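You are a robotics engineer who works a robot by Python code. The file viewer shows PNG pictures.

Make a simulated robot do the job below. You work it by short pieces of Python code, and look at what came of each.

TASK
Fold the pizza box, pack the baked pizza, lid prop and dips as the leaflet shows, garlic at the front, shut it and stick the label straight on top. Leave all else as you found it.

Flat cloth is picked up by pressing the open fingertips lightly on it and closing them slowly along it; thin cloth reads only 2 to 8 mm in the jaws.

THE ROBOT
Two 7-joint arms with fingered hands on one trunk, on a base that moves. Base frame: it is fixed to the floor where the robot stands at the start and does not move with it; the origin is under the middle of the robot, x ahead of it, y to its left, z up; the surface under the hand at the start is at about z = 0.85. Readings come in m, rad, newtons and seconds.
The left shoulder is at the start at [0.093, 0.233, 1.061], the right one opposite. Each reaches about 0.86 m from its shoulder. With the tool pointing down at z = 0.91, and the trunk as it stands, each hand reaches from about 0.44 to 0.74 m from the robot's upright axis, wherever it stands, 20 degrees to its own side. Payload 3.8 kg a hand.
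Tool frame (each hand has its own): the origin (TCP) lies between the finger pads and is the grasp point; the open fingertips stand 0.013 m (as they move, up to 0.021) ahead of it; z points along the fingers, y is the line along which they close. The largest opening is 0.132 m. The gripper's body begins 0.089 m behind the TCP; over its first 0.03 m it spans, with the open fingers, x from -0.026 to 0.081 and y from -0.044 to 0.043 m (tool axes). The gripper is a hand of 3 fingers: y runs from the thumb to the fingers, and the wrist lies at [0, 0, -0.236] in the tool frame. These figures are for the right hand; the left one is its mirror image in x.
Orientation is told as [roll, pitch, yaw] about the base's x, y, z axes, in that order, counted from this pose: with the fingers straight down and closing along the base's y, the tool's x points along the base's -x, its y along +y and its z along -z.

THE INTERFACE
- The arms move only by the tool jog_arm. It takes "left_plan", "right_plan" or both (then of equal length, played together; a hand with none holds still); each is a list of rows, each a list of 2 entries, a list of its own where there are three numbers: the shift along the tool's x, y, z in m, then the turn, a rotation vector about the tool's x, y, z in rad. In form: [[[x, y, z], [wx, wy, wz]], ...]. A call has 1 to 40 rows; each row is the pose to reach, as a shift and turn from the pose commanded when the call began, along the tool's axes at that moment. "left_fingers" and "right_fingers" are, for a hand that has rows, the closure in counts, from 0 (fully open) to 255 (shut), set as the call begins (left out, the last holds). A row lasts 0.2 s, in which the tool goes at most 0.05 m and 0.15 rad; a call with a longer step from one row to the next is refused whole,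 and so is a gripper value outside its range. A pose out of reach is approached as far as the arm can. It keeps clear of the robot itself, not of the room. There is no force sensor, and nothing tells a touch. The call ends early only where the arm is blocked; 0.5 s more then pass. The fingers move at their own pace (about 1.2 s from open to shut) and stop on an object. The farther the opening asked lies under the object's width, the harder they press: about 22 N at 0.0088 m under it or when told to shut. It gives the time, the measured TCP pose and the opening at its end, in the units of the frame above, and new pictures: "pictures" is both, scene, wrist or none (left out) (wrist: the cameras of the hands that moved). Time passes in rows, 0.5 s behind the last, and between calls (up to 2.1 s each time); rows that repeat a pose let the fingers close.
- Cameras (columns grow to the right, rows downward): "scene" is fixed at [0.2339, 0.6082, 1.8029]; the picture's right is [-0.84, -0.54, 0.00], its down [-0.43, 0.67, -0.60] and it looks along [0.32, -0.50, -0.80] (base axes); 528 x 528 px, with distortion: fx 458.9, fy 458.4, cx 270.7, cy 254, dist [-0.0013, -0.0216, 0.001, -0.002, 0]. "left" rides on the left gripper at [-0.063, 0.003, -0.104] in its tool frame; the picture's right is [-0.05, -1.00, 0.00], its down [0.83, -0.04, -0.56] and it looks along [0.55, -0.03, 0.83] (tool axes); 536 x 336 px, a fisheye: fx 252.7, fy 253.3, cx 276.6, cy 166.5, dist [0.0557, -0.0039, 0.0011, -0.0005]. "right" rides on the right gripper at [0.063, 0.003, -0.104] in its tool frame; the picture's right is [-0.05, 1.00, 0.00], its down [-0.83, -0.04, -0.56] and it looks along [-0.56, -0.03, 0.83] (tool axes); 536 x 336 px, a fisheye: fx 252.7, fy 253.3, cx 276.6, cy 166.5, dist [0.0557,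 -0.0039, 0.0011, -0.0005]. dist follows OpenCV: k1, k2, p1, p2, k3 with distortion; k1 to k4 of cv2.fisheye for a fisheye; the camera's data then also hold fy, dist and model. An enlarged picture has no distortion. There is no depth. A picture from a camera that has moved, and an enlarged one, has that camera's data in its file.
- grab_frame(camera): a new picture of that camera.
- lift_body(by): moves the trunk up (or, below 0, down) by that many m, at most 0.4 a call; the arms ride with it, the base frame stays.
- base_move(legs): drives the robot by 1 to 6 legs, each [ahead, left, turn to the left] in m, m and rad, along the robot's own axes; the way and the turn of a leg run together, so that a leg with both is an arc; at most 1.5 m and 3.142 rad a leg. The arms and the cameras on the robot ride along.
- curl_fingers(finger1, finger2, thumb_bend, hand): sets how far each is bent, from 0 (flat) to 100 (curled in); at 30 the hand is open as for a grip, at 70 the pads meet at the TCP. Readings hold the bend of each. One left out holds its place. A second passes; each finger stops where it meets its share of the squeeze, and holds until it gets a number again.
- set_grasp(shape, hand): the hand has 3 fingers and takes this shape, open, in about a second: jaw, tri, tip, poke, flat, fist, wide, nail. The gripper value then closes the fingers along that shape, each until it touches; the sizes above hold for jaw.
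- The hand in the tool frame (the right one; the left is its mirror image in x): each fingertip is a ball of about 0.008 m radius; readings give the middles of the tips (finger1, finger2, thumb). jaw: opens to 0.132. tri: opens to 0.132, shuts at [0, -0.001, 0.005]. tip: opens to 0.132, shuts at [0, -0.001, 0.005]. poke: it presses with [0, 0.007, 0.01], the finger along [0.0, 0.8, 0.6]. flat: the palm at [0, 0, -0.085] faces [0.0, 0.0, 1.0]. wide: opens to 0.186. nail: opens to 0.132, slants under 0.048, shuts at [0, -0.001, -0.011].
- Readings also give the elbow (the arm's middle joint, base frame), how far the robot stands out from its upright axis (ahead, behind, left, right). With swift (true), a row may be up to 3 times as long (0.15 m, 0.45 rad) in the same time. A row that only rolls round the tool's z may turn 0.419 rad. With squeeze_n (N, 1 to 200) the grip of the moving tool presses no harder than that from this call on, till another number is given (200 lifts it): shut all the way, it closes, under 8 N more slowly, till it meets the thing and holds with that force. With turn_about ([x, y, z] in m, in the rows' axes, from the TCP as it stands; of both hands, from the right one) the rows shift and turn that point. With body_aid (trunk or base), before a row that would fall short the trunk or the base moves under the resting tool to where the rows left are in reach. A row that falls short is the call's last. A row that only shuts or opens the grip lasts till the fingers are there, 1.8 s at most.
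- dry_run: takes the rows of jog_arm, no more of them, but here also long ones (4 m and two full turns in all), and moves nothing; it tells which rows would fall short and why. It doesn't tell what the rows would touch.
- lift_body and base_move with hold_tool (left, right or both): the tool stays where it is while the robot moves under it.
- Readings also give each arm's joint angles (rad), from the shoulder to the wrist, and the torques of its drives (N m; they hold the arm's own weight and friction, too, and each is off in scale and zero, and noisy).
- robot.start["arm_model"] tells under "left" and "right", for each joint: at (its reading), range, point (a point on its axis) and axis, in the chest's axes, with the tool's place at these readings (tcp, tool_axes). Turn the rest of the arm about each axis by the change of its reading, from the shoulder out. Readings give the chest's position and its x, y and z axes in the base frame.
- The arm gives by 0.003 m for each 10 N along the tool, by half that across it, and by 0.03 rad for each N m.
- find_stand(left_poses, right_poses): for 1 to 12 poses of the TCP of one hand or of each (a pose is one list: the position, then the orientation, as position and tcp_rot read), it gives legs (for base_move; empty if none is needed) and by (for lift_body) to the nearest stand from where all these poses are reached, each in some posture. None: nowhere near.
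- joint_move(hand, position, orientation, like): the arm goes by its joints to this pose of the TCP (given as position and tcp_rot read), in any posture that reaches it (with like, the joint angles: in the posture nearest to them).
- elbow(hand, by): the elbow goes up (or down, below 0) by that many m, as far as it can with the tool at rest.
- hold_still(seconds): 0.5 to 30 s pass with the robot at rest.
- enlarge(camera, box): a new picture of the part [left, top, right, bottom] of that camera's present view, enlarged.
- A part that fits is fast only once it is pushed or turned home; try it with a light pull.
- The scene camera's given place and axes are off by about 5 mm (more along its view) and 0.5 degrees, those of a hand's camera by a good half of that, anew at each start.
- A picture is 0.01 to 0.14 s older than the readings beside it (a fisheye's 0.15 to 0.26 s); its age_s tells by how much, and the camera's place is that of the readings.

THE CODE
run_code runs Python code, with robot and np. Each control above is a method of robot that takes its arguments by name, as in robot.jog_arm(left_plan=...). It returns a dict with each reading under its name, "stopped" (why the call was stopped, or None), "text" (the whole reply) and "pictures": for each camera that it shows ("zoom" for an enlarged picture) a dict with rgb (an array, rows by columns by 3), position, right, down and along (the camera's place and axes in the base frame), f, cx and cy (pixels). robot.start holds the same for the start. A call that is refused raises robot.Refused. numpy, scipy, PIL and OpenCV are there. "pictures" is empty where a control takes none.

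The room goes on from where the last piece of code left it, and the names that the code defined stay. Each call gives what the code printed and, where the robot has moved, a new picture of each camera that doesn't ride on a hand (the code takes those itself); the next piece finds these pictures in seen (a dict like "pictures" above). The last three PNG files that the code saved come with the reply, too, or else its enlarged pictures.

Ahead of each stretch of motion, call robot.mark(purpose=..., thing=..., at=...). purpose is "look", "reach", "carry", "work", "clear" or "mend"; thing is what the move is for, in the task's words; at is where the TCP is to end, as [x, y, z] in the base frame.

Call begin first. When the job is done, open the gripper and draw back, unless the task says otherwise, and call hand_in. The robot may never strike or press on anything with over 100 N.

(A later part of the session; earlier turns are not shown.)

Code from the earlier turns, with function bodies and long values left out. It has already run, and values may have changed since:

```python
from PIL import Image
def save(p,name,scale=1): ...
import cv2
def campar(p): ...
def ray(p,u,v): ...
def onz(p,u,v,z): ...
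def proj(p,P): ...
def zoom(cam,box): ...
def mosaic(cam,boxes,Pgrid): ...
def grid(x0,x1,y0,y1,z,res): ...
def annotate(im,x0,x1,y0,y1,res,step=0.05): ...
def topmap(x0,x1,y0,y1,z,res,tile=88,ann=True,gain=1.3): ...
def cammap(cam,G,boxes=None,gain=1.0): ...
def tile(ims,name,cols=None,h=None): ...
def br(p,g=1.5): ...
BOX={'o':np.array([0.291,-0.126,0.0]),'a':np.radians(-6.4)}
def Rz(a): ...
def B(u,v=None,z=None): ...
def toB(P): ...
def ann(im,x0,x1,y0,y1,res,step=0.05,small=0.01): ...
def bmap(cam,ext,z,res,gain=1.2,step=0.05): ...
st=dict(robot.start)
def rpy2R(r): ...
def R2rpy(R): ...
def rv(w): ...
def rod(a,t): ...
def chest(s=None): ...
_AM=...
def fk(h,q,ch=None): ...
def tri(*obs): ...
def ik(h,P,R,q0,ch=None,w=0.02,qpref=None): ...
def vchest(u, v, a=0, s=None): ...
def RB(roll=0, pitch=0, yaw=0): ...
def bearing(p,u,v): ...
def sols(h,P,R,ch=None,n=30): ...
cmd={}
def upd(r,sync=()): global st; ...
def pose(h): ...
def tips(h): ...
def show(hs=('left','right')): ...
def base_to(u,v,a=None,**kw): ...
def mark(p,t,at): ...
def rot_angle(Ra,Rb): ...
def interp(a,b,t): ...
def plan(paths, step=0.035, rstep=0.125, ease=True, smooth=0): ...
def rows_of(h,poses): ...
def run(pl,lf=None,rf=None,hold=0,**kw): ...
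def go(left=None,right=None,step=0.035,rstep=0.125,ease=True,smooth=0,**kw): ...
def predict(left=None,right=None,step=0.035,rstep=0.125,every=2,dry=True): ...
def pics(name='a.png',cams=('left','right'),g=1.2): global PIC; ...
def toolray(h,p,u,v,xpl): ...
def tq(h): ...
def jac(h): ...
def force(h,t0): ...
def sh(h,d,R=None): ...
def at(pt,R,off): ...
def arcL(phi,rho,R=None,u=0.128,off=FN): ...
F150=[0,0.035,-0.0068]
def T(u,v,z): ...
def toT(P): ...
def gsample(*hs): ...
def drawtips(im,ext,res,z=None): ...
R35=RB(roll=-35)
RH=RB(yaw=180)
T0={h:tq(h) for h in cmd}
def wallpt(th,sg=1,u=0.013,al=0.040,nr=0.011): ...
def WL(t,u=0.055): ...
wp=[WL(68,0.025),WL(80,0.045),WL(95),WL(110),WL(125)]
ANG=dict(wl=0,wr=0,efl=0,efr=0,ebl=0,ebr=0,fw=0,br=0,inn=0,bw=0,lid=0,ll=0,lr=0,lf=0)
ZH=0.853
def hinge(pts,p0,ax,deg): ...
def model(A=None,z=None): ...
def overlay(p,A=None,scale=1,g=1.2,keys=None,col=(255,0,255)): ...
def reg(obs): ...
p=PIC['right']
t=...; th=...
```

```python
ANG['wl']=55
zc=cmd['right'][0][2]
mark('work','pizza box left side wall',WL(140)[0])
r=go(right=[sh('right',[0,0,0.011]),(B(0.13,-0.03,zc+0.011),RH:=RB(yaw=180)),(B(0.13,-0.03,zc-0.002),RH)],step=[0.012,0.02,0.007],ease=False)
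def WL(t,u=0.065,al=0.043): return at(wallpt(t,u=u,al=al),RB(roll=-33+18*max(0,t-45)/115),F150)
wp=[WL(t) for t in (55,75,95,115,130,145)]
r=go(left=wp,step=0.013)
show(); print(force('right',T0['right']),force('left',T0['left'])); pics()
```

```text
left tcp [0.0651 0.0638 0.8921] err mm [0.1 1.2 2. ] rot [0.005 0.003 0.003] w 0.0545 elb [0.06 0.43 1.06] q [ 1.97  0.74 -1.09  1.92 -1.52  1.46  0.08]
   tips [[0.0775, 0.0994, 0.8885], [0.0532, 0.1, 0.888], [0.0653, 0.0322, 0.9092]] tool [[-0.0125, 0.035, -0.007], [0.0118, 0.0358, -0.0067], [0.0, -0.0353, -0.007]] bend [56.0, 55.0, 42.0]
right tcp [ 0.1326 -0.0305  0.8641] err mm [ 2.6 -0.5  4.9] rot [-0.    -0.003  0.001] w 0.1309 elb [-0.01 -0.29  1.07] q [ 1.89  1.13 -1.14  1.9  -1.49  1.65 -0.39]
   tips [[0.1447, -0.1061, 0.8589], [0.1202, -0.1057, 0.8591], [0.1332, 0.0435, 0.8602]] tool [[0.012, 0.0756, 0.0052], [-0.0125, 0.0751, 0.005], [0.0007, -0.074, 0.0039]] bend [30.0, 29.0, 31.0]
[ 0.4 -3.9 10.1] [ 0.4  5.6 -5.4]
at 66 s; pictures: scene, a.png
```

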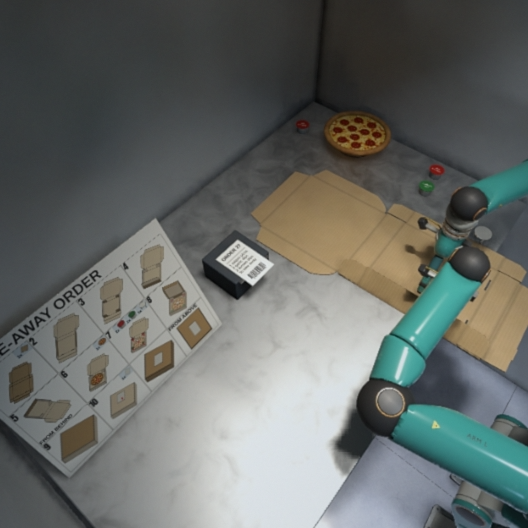

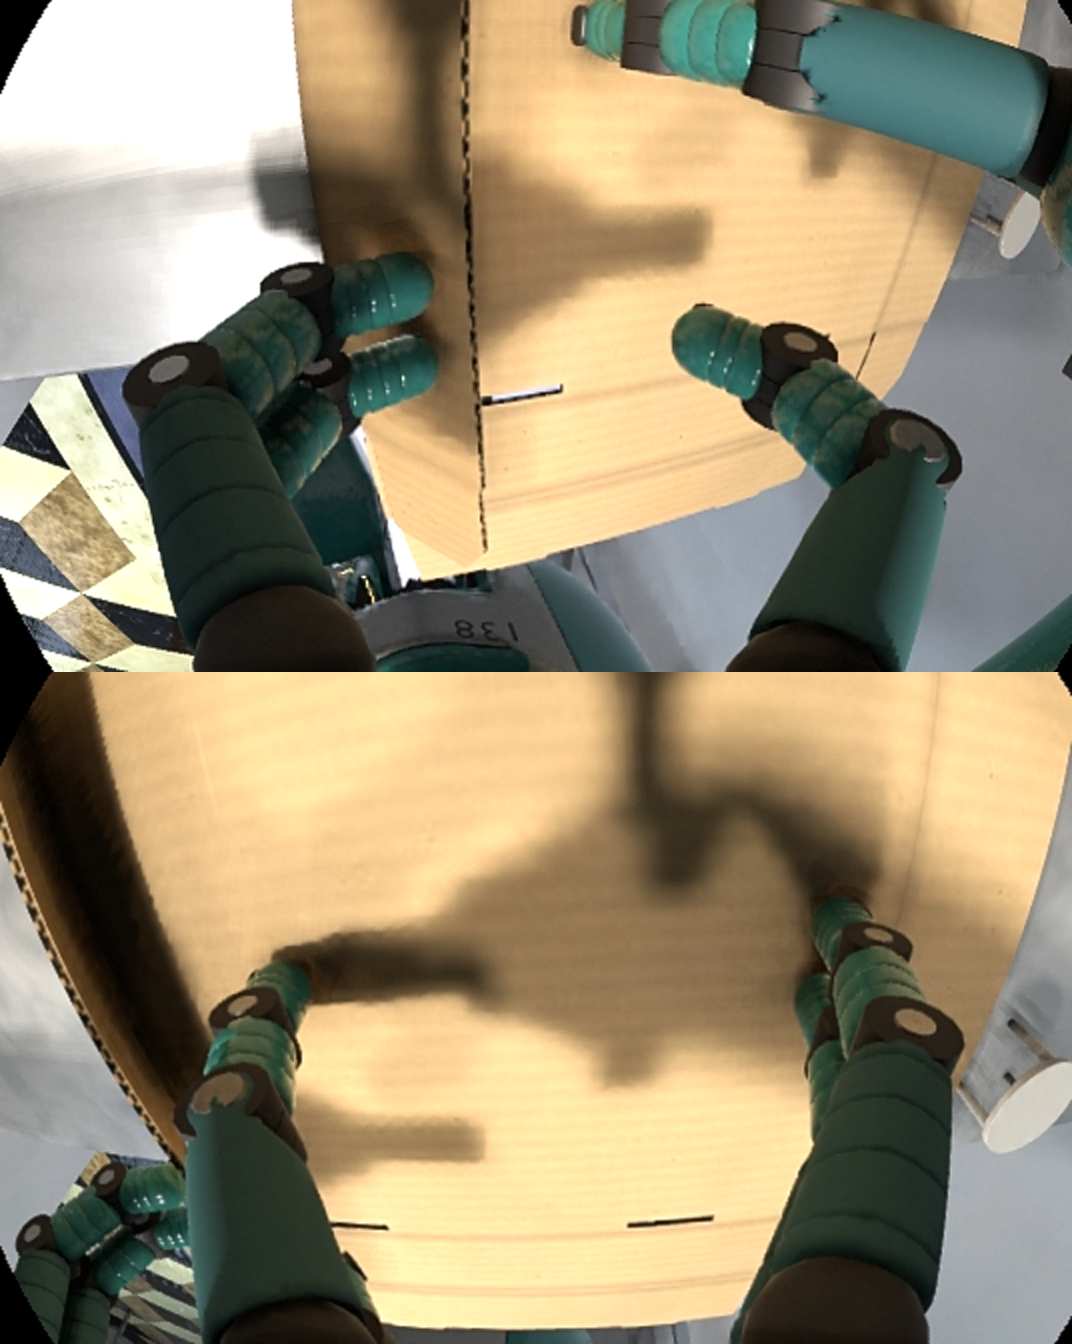

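```python
def edge_angle(p,px,hv,sg=1,rad=0.052,u0=None):
    # angle of a side wall from a pixel on its top edge (mid-thickness); both solutions
    o=toB(p['position']); d=ray(p,*px)[0]@Rz(BOX['a']); o2=np.array([sg*(o[1]-hv),o[2]-0.8525]); d2=np.array([sg*d[1],d[2]])
    a=d2@d2;b=2*o2@d2;c=o2@o2-rad**2; D=b*b-4*a*c
    if D<0: return None
    return [round(float(np.degrees(np.arctan2(*(o2+t*d2)[::-1]))),1) for t in ((-b-np.sqrt(D))/2/a,(-b+np.sqrt(D))/2/a)]
p=PIC['right']
t,th=reg([(p,(388/2,(1227-672)/2),(.006,.052)),(p,(628/2,(1225-672)/2),(.006,-.052)),(p,(713/2,(1218-672)/2),(.006,-.088))]); print(t,th)
print(edge_angle(PIC['left'],(468/2,200/2),0.127+t[1]))
r=go(left=[WL(155)],step=0.008); show(('left',)); pics('a.png',('left',)); PA=PIC['left']
r=go(left=[WL(t) for t in (135,115,95,75,62)],step=0.016)
show(); pics('b.png')
```

```text
[ 9.34438756e-05 -4.91514344e-03] 0.002758823911569837
[139.5, -155.9]
left tcp [0.0649 0.0613 0.8886] err mm [-0.1  4.2  5. ] rot [0.015 0.001 0.004] w 0.0538 elb [0.06 0.42 1.07] q [ 1.99  0.7  -1.11  1.89 -1.52  1.48  0.08]
   tips [[0.0772, 0.097, 0.8863], [0.0529, 0.0976, 0.8859], [0.065, 0.029, 0.9045]] tool [[-0.0125, 0.035, -0.007], [0.0118, 0.0358, -0.0067], [0.0, -0.0353, -0.007]] bend [56.0, 56.0, 42.0]
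left tcp [0.0653 0.122  0.8963] err mm [ 0.3 -1.2 -0.8] rot [ 0.004  0.001 -0.002] w 0.0542 elb [0.01 0.53 1.04] q [ 1.74  1.02 -0.92  2.13 -1.48  1.27 -0.07]
   tips [[0.0771, 0.1547, 0.884], [0.0531, 0.1552, 0.8837], [0.0652, 0.095, 0.9201]] tool [[-0.0118, 0.0344, -0.0058], [0.0122, 0.035, -0.0057], [0.0, -0.0353, -0.007]] bend [56.0, 56.0, 42.0]
right tcp [ 0.1315 -0.0319  0.8653] err mm [ 1.5 -1.9  6.1] rot [-0.003 -0.002 -0.002] w 0.1313 elb [-0.01 -0.29  1.08] q [ 1.89  1.13 -1.14  1.9  -1.49  1.65 -0.38]
   tips [[0.144, -0.106, 0.8604], [0.1194, -0.105, 0.8601], [0.1311, 0.0433, 0.8618]] tool [[0.0126, 0.074, 0.0051], [-0.012, 0.0731, 0.0054], [-0.0005, -0.0753, 0.0033]] bend [30.0, 30.0, 30.0]
at 69 s; pictures: scene, a.png, b.png
```

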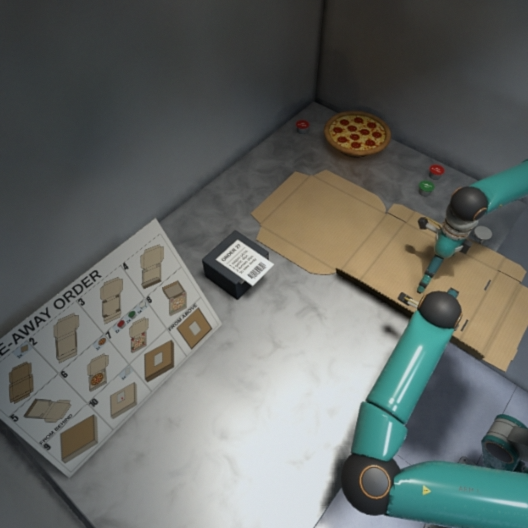

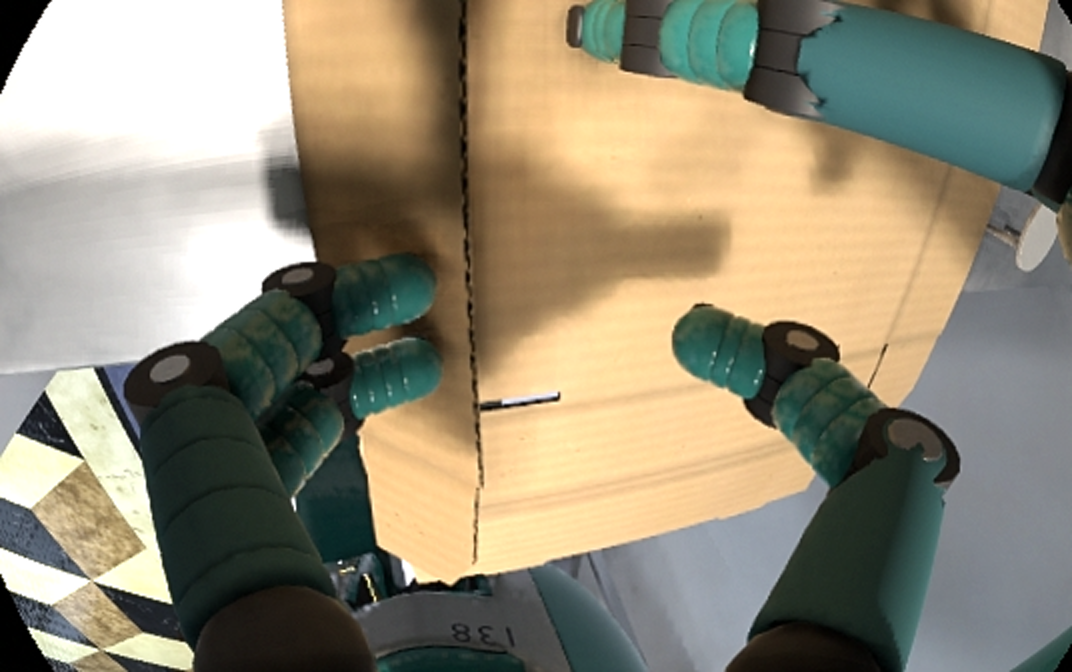

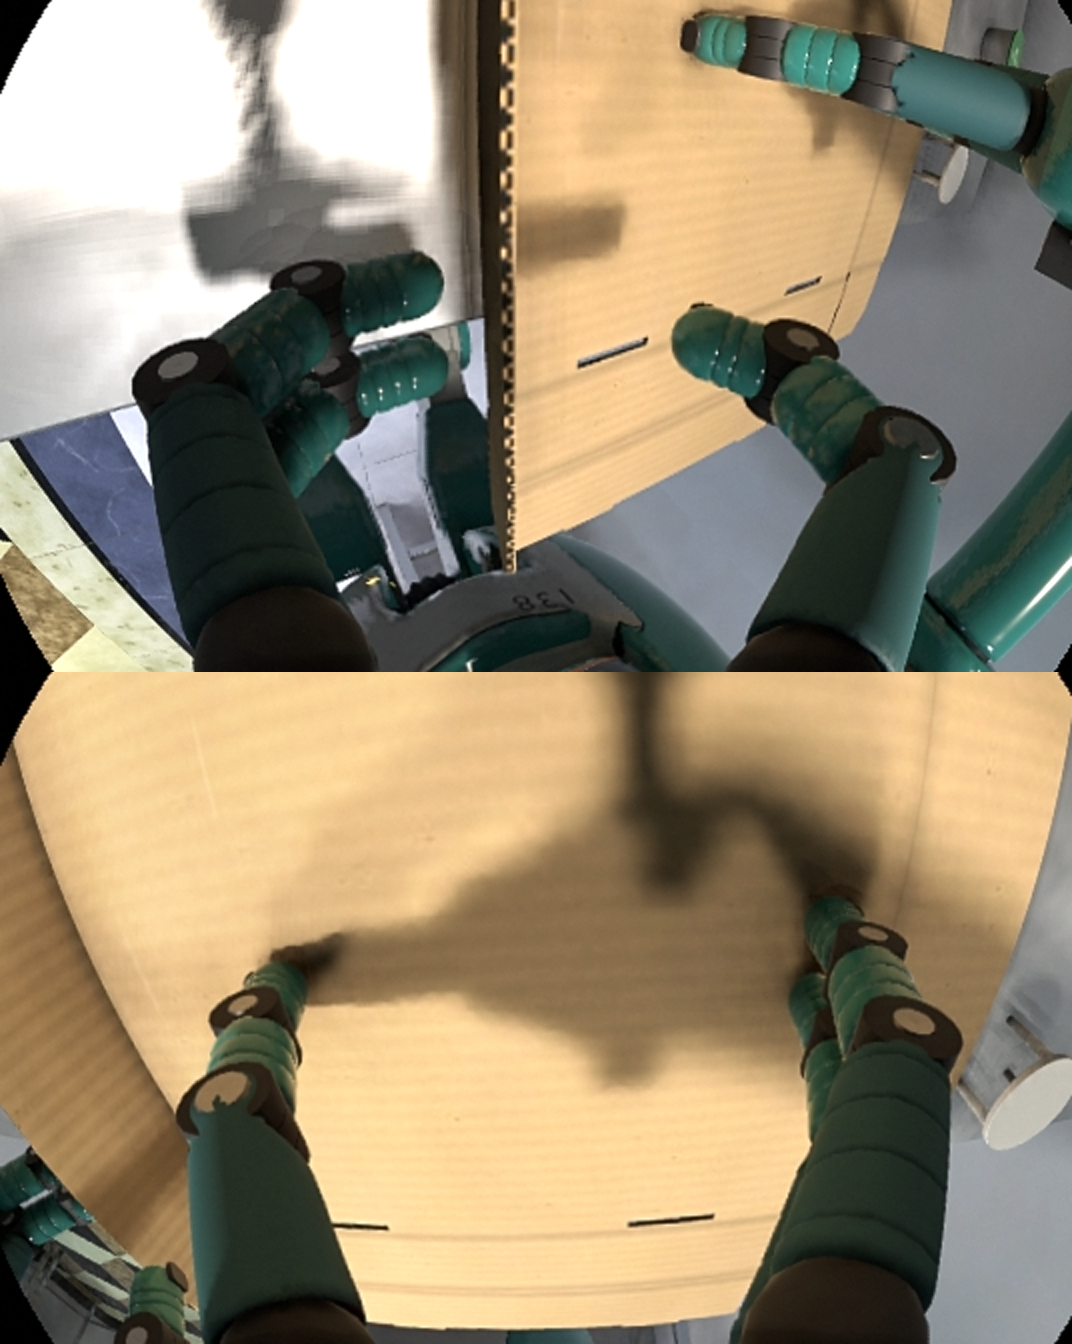

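```python
BOX['o']=B(t[0],t[1],0); BOX['a']+=th
print('max',edge_angle(PA,(466/2,200/2),0.127),'rest',edge_angle(PIC['left'],(507/2,200/2),0.127),edge_angle(PIC['right'],(40/2,(1157-672)/2),0.127))
ANG['wl']=72
Image.fromarray(np.vstack([overlay(PA,dict(wl=143),scale=2),overlay(PIC['left'],scale=2)])).save('a.png')
Image.fromarray(overlay(zoom('scene',[300,190,528,418]),scale=2)).save('b.png')
```

```text
max [143.9, -155.3] rest [72.0, -123.1] [70.5, 67.8]
at 69 s; pictures: a.png, b.png
```

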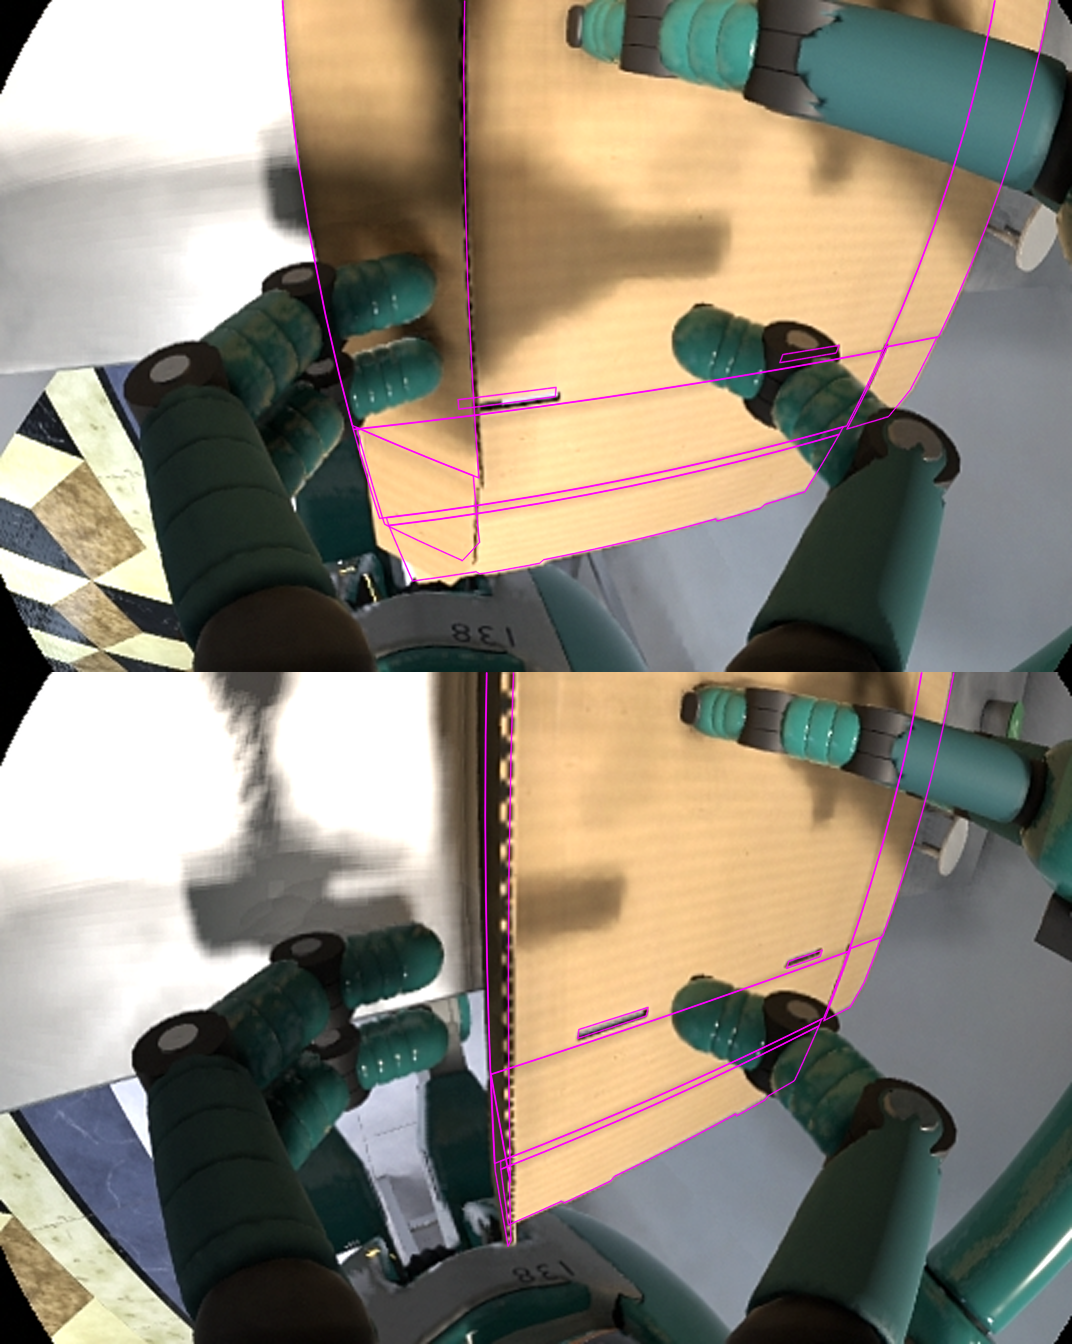

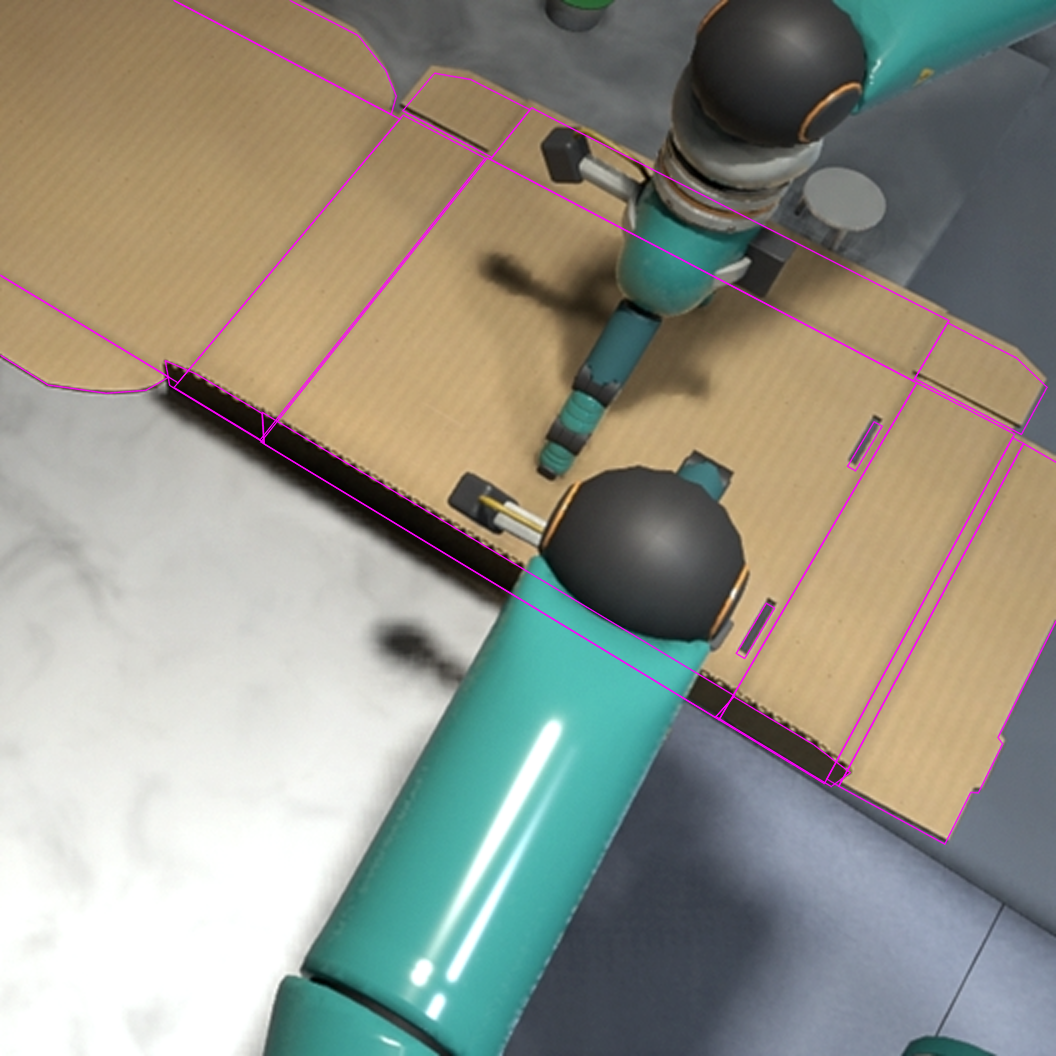

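```python
def simulate(h,wp,ch=None,q0=None,start=None,verbose=True,step=0.04):
    q=np.array(st[h+'_joint angles'] if q0 is None else q0); prev=start or cmd[h]; mv=9; me=0; mm=9; zmin=9
    for i,w in enumerate(wp):
        n=max(1,int(np.ceil(max(np.linalg.norm(w[0]-prev[0])/step,rot_angle(w[1],prev[1])/0.25))))
        for k in range(1,n+1):
            P,R=interp(prev,w,k/n); q,e,er,pts=ik(h,P,R,q,ch,0.01); mv=min(mv,toT(pts[3])[1],toT(pts[5])[1]); me=max(me,e,er/10); zmin=min(zmin,pts[3][2])
            m=_AM[h]['rng']; mm=min(mm,np.min(np.minimum(q-m[:,0],m[:,1]-q)))
        prev=w
        if verbose: print('  ',i,q.round(2),'elbT',toT(pts[3]).round(2),'wrT',toT(pts[5]).round(2),'e',round(e,3),round(er,3))
    print(h,'min vT',round(mv,3),'err',round(me,4),'margin',round(mm,2),'elb zmin',round(zmin,2)); return q
def shifted(du,dv,da=0):
    x,y,hd=st['robot x, y, heading']; b=toB([x,y,0]); return vchest(b[0]+du,b[1]+dv,hd-BOX['a']+da)
def moved(h,ch):
    P,R,_,_=fk(h,st[h+'_joint angles'],ch); return P,R
x,y,hd=st['robot x, y, heading']; print(toB([x,y,0]),toT([x,y,0]),toT(BOX['o']))
for dv in (0,0.06,0.1):
  for rl in (22,35):
    ch=shifted(0,dv); print(dv,rl)
    wp=[at((0.013,-0.21,0.89),RB(yaw=180,roll=rl),F150),at((0.013,-0.205,0.837),RB(yaw=180,roll=rl),F150),at(wallpt(90,-1),RB(yaw=180,roll=rl-5),F150),at(wallpt(145,-1,0.065),RB(yaw=180,roll=17),F150)]
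    simulate('right',wp,ch,start=moved('right',ch),verbose=False)
  simulate('left',[(B(0.12,0.03,0.93),RB()),(B(0.12,0.03,0.865),RB())],ch,start=moved('left',ch))
```

```text
[-0.35600194  0.13311599  0.        ] [-0.53201717  0.10766761  0.        ] [-0.17335359 -0.01810077  0.        ]
0 22
right min vT -0.432 err 0.0 margin 0.19 elb zmin 1.08
0 35
right min vT -0.432 err 0.0 margin 0.24 elb zmin 1.08
   0 [ 2.21  0.43 -1.18  1.36 -1.46  1.74 -0.13] elbT [-0.13  0.3   1.11] wrT [-0.05  0.01  1.17] e 0.0 0.0
   1 [ 2.11  0.42 -1.24  1.41 -1.53  1.65 -0.11] elbT [-0.12  0.3   1.08] wrT [-0.05  0.01  1.1 ] e 0.0 0.0
left min vT 0.014 err 0.0 margin 0.26 elb zmin 1.06
0.06 22
right min vT -0.371 err 0.0 margin 0.26 elb zmin 1.08
0.06 35
right min vT -0.371 err 0.0 margin 0.34 elb zmin 1.08
   0 [ 2.28  0.24 -1.2   1.09 -1.47  1.73 -0.19] elbT [-0.14  0.3   1.12] wrT [-0.05  0.01  1.17] e 0.0 0.0
   1 [ 2.18  0.23 -1.26  1.15 -1.54  1.64 -0.16] elbT [-0.14  0.3   1.08] wrT [-0.05  0.01  1.1 ] e 0.0 0.0
left min vT 0.014 err 0.0 margin 0.28 elb zmin 1.05
0.1 22
right min vT -0.33 err 0.0 margin 0.33 elb zmin 1.08
0.1 35
right min vT -0.331 err 0.0 margin 0.43 elb zmin 1.08
   0 [ 2.33  0.08 -1.2   0.85 -1.48  1.73 -0.27] elbT [-0.17  0.29  1.12] wrT [-0.05  0.01  1.17] e 0.0 0.0
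   1 [ 2.22  0.08 -1.26  0.92 -1.54  1.63 -0.24] elbT [-0.16  0.29  1.08] wrT [-0.05  0.01  1.1 ] e 0.0 0.0
left min vT 0.014 err 0.0 margin 0.28 elb zmin 1.05
at 69 s; pictures: none, as the robot has not moved
```

```python
QN=np.array([2.0,1.0,-1.2,1.7,-1.45,1.6,-0.3])
def evalstand(ch,tests):
    out=[]
    for nm,h,p in tests:
        q,e,er,pts=ik(h,*p,QN,ch,0.008); m=_AM[h]['rng']
        out.append('%s[q2 %.2f q4 %.2f m %.2f v %.2f%s]'%(nm,q[1],q[3],np.min(np.minimum(q-m[:,0],m[:,1]-q)),toT(pts[3])[1],' FAIL' if e>0.002 else ''))
    return ' '.join(out)
tests=[('scoop','right',at((0.013,-0.205,0.837),RB(yaw=180,roll=30),F150)),('earF','right',(B(-0.04,-0.15,0.895),RB(yaw=180))),('earB','right',(B(0.30,-0.13,0.895),RB(yaw=180,pitch=-10))),
 ('Lhold','left',(B(0.12,0.03,0.865),RB())),('LearB','left',(B(0.30,0.12,0.895),RB(pitch=-10))),('Lfront','left',(B(-0.1,0.05,0.86),RB(yaw=90)))]
for d in ((0,0.07,-0.3),(-0.04,0.05,-0.3),(-0.04,0.08,-0.3),(-0.04,0.08,-0.45),(-0.02,0.1,-0.45),(-0.06,0.05,-0.2),(-0.02,0.06,-0.5)):
    print(d,evalstand(shifted(*d),tests))
```

```text
(0, 0.07, -0.3) scoop[q2 1.53 q4 1.80 m 0.66 v -0.39] earF[q2 1.53 q4 2.22 m 0.29 v -0.38] earB[q2 0.57 q4 0.58 m 0.50 v -0.17] Lhold[q2 0.65 q4 1.53 m 0.39 v 0.31] LearB[q2 0.83 q4 1.25 m 0.42 v 0.37] Lfront[q2 0.50 q4 2.09 m 0.43 v 0.26]
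(-0.04, 0.05, -0.3) scoop[q2 1.37 q4 1.69 m 0.60 v -0.39] earF[q2 1.37 q4 2.10 m 0.38 v -0.38] earB[q2 0.35 q4 0.19 m 0.16 v -0.12 FAIL] Lhold[q2 0.70 q4 1.47 m 0.38 v 0.31] LearB[q2 0.82 q4 1.07 m 0.44 v 0.35] Lfront[q2 0.63 q4 2.11 m 0.40 v 0.28]
(-0.04, 0.08, -0.3) scoop[q2 1.39 q4 1.61 m 0.56 v -0.37] earF[q2 1.44 q4 2.06 m 0.38 v -0.36] earB[q2 0.40 q4 0.19 m 0.16 v -0.10 FAIL] Lhold[q2 0.60 q4 1.34 m 0.38 v 0.31] LearB[q2 0.72 q4 0.96 m 0.44 v 0.34] Lfront[q2 0.55 q4 2.00 m 0.52 v 0.28]
(-0.04, 0.08, -0.45) scoop[q2 1.11 q4 1.45 m 0.45 v -0.35] earF[q2 1.19 q4 1.92 m 0.34 v -0.35] earB[q2 0.24 q4 0.19 m 0.16 v -0.10 FAIL] Lhold[q2 0.84 q4 1.55 m 0.39 v 0.31] LearB[q2 1.00 q4 1.23 m 0.42 v 0.36] Lfront[q2 0.71 q4 2.13 m 0.38 v 0.26]
(-0.02, 0.1, -0.45) scoop[q2 1.19 q4 1.48 m 0.45 v -0.34] earF[q2 1.28 q4 1.97 m 0.35 v -0.34] earB[q2 0.28 q4 0.19 m 0.16 v -0.09 FAIL] Lhold[q2 0.78 q4 1.54 m 0.39 v 0.31] LearB[q2 0.97 q4 1.27 m 0.41 v 0.37] Lfront[q2 0.62 q4 2.08 m 0.43 v 0.25]
(-0.06, 0.05, -0.2) scoop[q2 1.50 q4 1.70 m 0.66 v -0.39] earF[q2 1.50 q4 2.11 m 0.40 v -0.38] earB[q2 0.45 q4 0.19 m 0.16 v -0.12 FAIL] Lhold[q2 0.53 q4 1.23 m 0.38 v 0.30] LearB[q2 0.54 q4 0.67 m 0.46 v 0.30] Lfront[q2 0.55 q4 1.99 m 0.52 v 0.30]
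(-0.02, 0.06, -0.5) scoop[q2 1.08 q4 1.53 m 0.48 v -0.37] earF[q2 1.13 q4 1.97 m 0.34 v -0.36] earB[q2 0.17 q4 0.19 m 0.16 v -0.11 FAIL] Lhold[q2 0.98 q4 1.75 m 0.40 v 0.31] LearB[q2 1.18 q4 1.46 m 0.41 v 0.38] Lfront[q2 0.76 q4 2.27 m 0.24 v 0.24]
at 69 s; pictures: none, as the robot has not moved
```

```python
tests[2]=('earB','right',(B(0.30,-0.13,0.895),RB(yaw=180,pitch=-25)))
for d in ((0,0.12,-0.33),(0.01,0.13,-0.3)): print(d,evalstand(shifted(*d),tests))
mark('reach','pizza box right side wall',B(0.013,-0.18,0.86))
r=go(left=[sh('left',[0,0.006,0.02]),(B(0.06,0.105,0.945),RB(roll=-10,yaw=15))],right=[sh('right',[0,0,0.02]),(B(0.09,-0.06,0.925),RB(yaw=190,roll=8))],step=0.025)
gsample('left','right')
x,y,hd=st['robot x, y, heading']; b=toB([x,y,0])
r=base_to(b[0]+0.005,b[1]+0.125,hd-BOX['a']-0.32)
show()
```

```text
(0, 0.12, -0.33) scoop[q2 1.49 q4 1.63 m 0.56 v -0.34] earF[q2 1.58 q4 2.12 m 0.39 v -0.33] earB[q2 0.84 q4 1.03 m 0.77 v -0.21] Lhold[q2 0.53 q4 1.36 m 0.39 v 0.31] LearB[q2 0.73 q4 1.11 m 0.42 v 0.37] Lfront[q2 0.41 q4 1.91 m 0.55 v 0.27]
(0.01, 0.13, -0.3) scoop[q2 1.59 q4 1.66 m 0.60 v -0.33] earF[q2 1.69 q4 2.16 m 0.35 v -0.32] earB[q2 0.94 q4 1.14 m 0.76 v -0.22] Lhold[q2 0.46 q4 1.30 m 0.39 v 0.31] LearB[q2 0.65 q4 1.07 m 0.42 v 0.37] Lfront[q2 0.34 q4 1.86 m 0.56 v 0.27]
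base [-0.349  0.258  0.   ] -0.338
left tcp [0.0348 0.0989 0.9455] err mm [0. 0. 0.] rot [0. 0. 0.] w 0.0543 elb [0.13 0.42 1.11] q [ 2.09  0.79 -1.05  1.91 -1.37  1.62  0.33]
   tips [[0.0487, 0.133, 0.9448], [0.0248, 0.1351, 0.9457], [0.0334, 0.0654, 0.9584]] tool [[-0.0118, 0.0344, -0.0058], [0.0122, 0.035, -0.0057], [0.0, -0.0353, -0.007]] bend [56.0, 56.0, 42.0]
right tcp [ 0.0112 -0.0684  0.9237] err mm [0. 0. 0.] rot [0. 0. 0.] w 0.131 elb [-0.22 -0.29  1.1 ] q [ 1.87  1.37 -1.    2.05 -1.28  1.61 -0.61]
   tips [[0.013, -0.1417, 0.9084], [-0.0104, -0.139, 0.908], [0.0217, 0.0059, 0.9307]] tool [[0.0124, 0.0736, 0.0056], [-0.0111, 0.0744, 0.0053], [-0.0005, -0.0753, 0.0033]] bend [30.0, 30.0, 30.0]
at 72 s; pictures: scene
```

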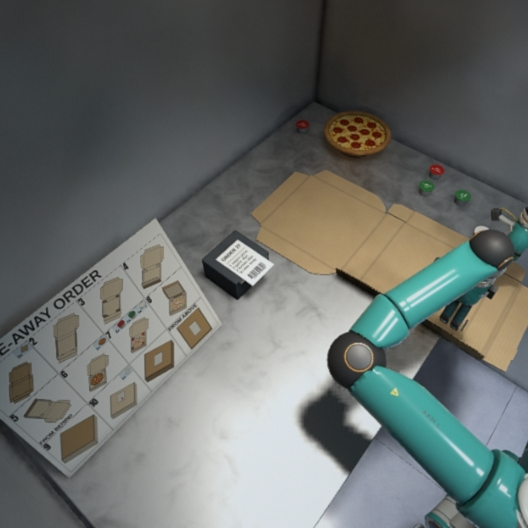

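```python
RR35=RB(yaw=180,roll=33)
Lp=[(B(0.10,0.03,0.93),RB()),(B(0.125,0.022,0.89),RB()),(B(0.125,0.022,0.871),RB())]
Rp=[at((0.011,-0.195,0.895),RB(yaw=180,roll=26),F150),at((0.011,-0.208,0.87),RR35,F150),at((0.011,-0.206,0.845),RR35,F150)]
simulate('right',Rp); simulate('left',Lp)
mark('reach','pizza box right side wall',Rp[-1][0])
r=go(left=Lp,right=Rp,lf=0,rf=150,step=[0.022,0.02,0.013],smooth=0.7)
gsample('left','right'); T0={h:tq(h) for h in cmd}
show(); pics()
Image.fromarray(np.vstack([overlay(PIC[c],scale=2) for c in('left','right')])).save('a.png')
ext=(-0.08,0.16,-0.27,0.2)
Image.fromarray(np.vstack([drawtips(bmap(c,ext,0.853,0.0004,step=0.02),ext,0.0004) for c in('left','right')])).save('b.png')
```

```text
0 [ 1.62  1.54 -0.94  1.71 -1.02  1.54 -1.3 ] elbT [-0.45 -0.33  1.09] wrT [-0.16 -0.28  1.12] e 0.0 0.0
   1 [ 1.53  1.54 -0.94  1.61 -0.92  1.51 -1.46] elbT [-0.45 -0.34  1.08] wrT [-0.16 -0.32  1.08] e 0.0 0.0
   2 [ 1.49  1.53 -0.96  1.62 -0.94  1.46 -1.48] elbT [-0.45 -0.34  1.07] wrT [-0.16 -0.32  1.06] e 0.0 0.0
right min vT -0.337 err 0.0 margin 0.47 elb zmin 1.07
   0 [ 2.19  0.51 -1.2   1.37 -1.45  1.73  0.12] elbT [-0.07  0.31  1.11] wrT [-0.07  0.01  1.17] e 0.0 0.0
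   1 [ 2.14  0.48 -1.24  1.28 -1.51  1.68  0.04] elbT [-0.07  0.3   1.09] wrT [-0.05  0.01  1.13] e 0.0 0.0
   2 [ 2.11  0.48 -1.25  1.29 -1.53  1.65  0.04] elbT [-0.07  0.3   1.08] wrT [-0.05  0.01  1.11] e 0.0 0.0
left min vT 0.006 err 0.0 margin 0.27 elb zmin 1.08
left tcp [0.125  0.0221 0.8717] err mm [-0.   0.1  0.7] rot [ 0.001 -0.002  0.001] w 0.1318 elb [0.11 0.32 1.08] q [ 2.11  0.48 -1.25  1.3  -1.53  1.65  0.05]
   tips [[0.1374, 0.0962, 0.8666], [0.1134, 0.0958, 0.8677], [0.1253, -0.053, 0.8671]] tool [[-0.0125, 0.074, 0.0052], [0.0115, 0.0737, 0.0041], [-0.0002, -0.0751, 0.0045]] bend [30.0, 30.0, 30.0]
right tcp [ 0.0108 -0.1723  0.8579] err mm [-0.2  0.7 -0.5] rot [-0.002  0.002 -0.002] w 0.0544 elb [-0.29 -0.31  1.06] q [ 1.47  1.52 -0.93  1.62 -0.95  1.47 -1.46]
   tips [[0.0222, -0.2042, 0.8445], [-0.0014, -0.2053, 0.8453], [0.0107, -0.1464, 0.8835]] tool [[0.0115, 0.034, -0.0061], [-0.0121, 0.0346, -0.0073], [-0.0002, -0.0356, -0.0075]] bend [56.0, 56.0, 42.0]
at 75 s; pictures: scene, a.png, b.png
```

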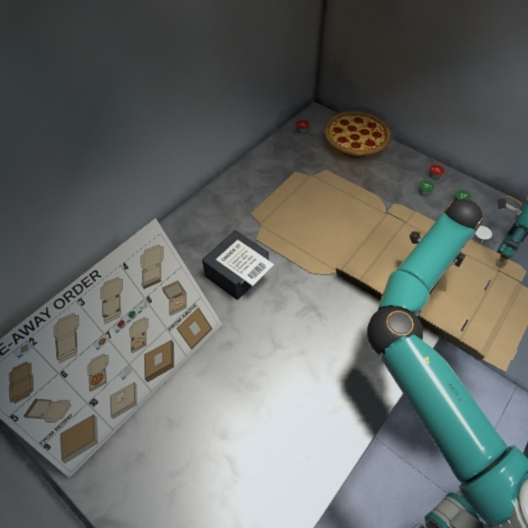

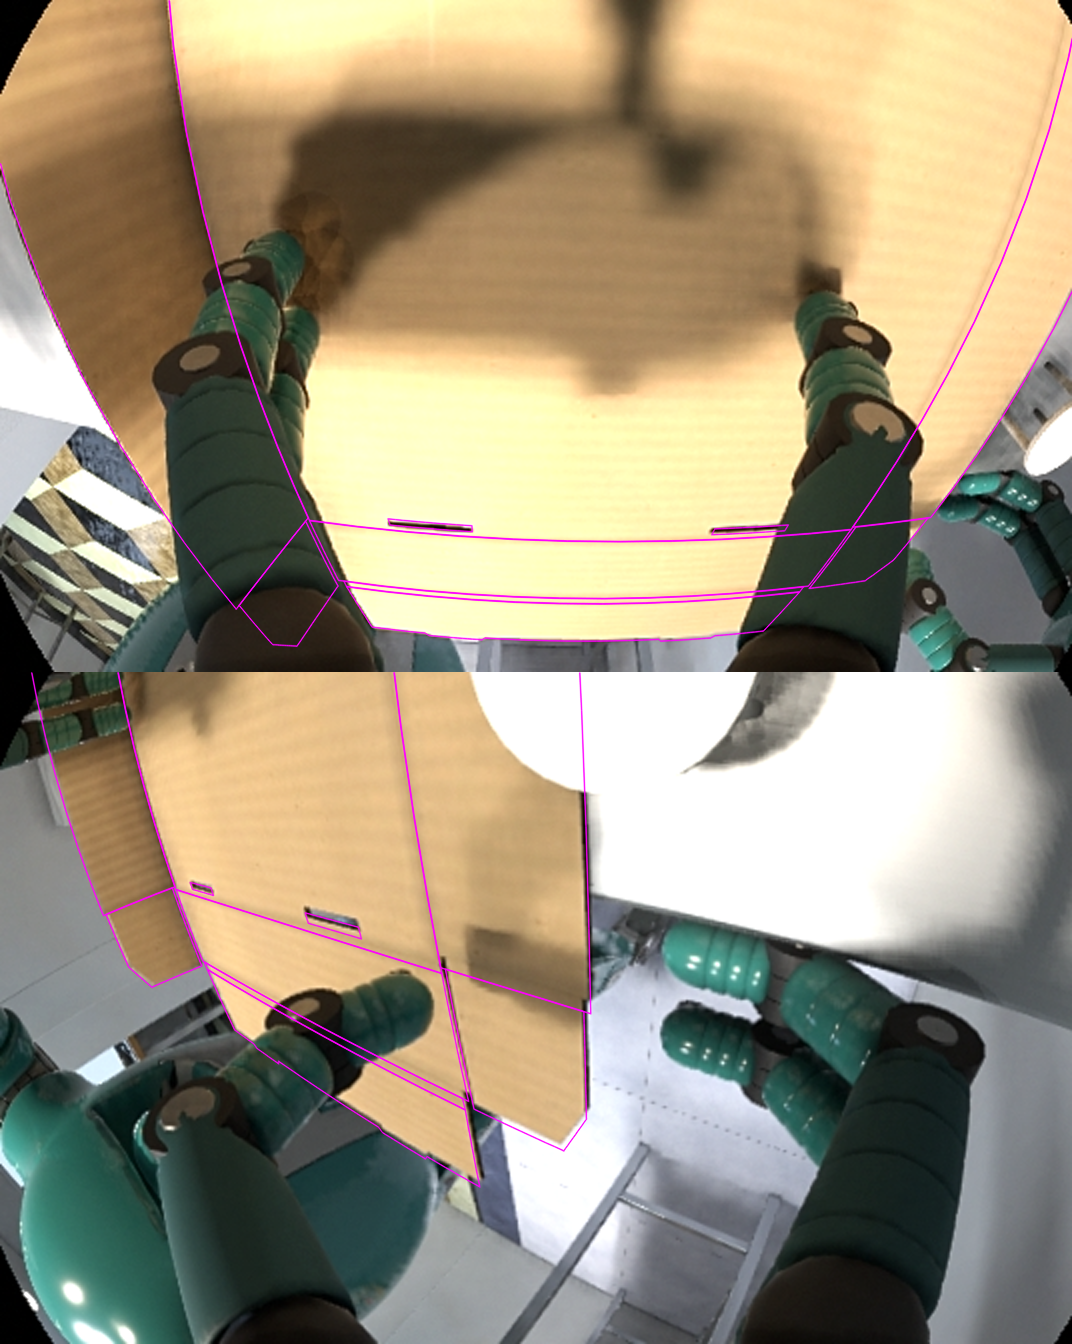

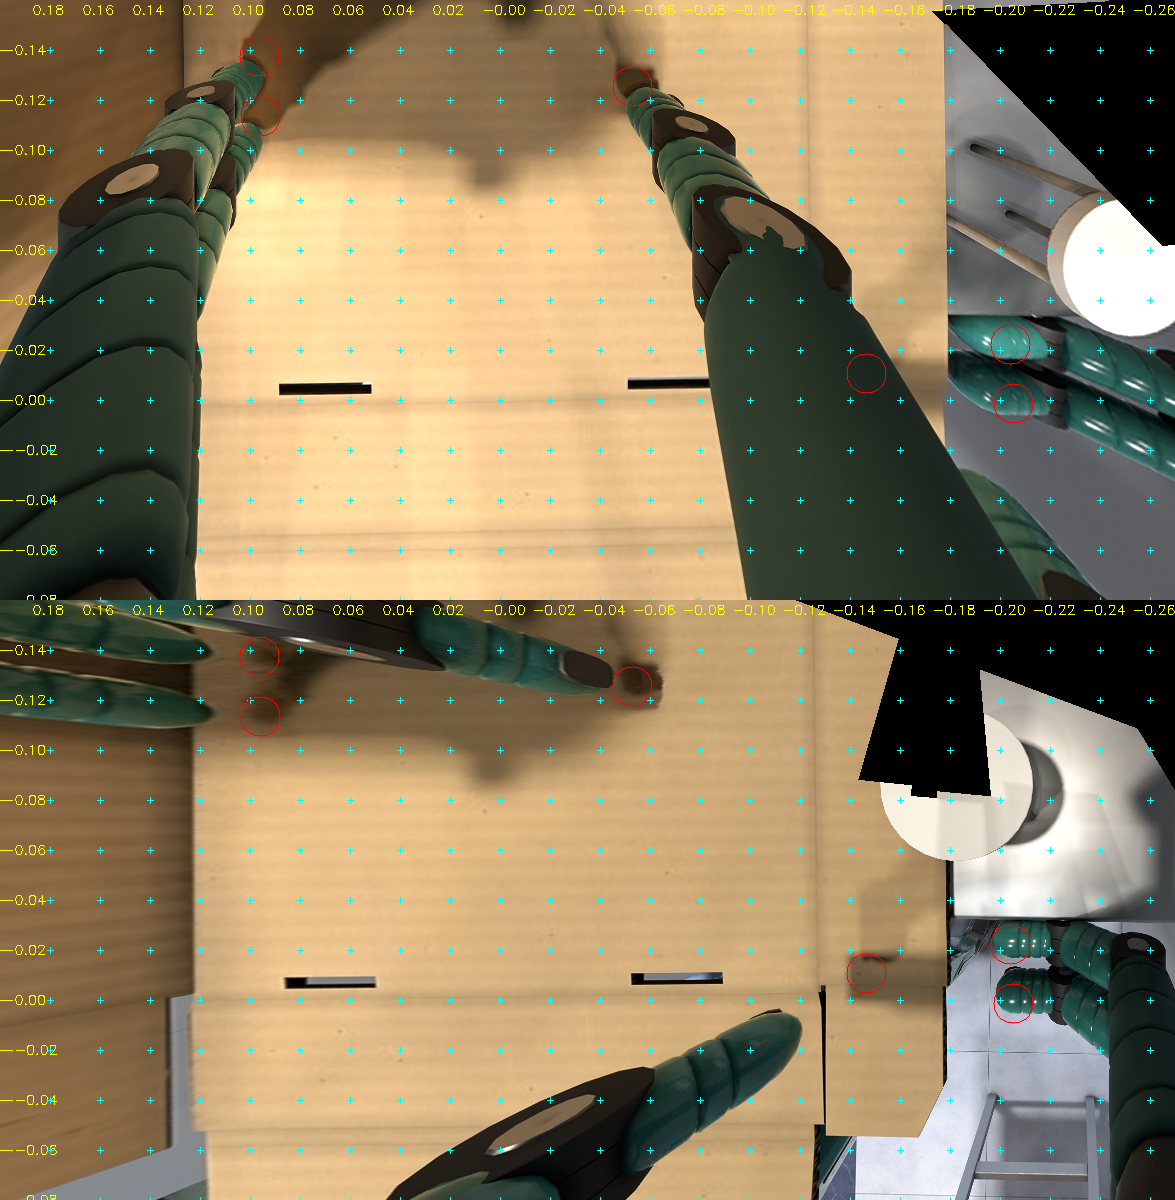

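```python
mark('carry','pizza box',sh('left',[0,0.041,0])[0])
r=go(left=[sh('left',[0.01,0.022,-0.002]),sh('left',[0.01,0.041,-0.002]),sh('left',[0.0,0.014,0])],right=[sh('right',[-0.003,0.003,-0.004]),sh('right',[-0.003,0.008,-0.008]),sh('right',[-0.003,0.014,-0.008])],step=[0.014,0.007,0.014],ease=False)
show(); pics()
ext=(-0.08,0.16,-0.27,0.2)
Image.fromarray(np.vstack([drawtips(bmap(c,ext,0.853,0.0004,step=0.02),ext,0.0004) for c in('left','right')])).save('b.png')
```

```text
left tcp [0.1234 0.035  0.8704] err mm [-1.6 -1.  -0.6] rot [ 0.001 -0.     0.003] w 0.1318 elb [0.12 0.33 1.08] q [ 2.1   0.52 -1.24  1.36 -1.53  1.66  0.07]
   tips [[0.1357, 0.1091, 0.8653], [0.1117, 0.1087, 0.8664], [0.1238, -0.0401, 0.8658]] tool [[-0.0125, 0.074, 0.0052], [0.0115, 0.0737, 0.0041], [-0.0002, -0.0751, 0.0045]] bend [29.0, 30.0, 30.0]
right tcp [ 0.0088 -0.1598  0.8509] err mm [ 0.8 -0.9  0.5] rot [-0.004  0.     0.001] w 0.0544 elb [-0.29 -0.32  1.06] q [ 1.48  1.53 -0.97  1.67 -0.95  1.42 -1.45]
   tips [[0.021, -0.1932, 0.838], [-0.0033, -0.1929, 0.8383], [0.0086, -0.1339, 0.8765]] tool [[0.0122, 0.0351, -0.0072], [-0.0121, 0.0346, -0.0073], [-0.0002, -0.0356, -0.0075]] bend [56.0, 56.0, 42.0]
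at 77 s; pictures: scene, a.png, b.png
```

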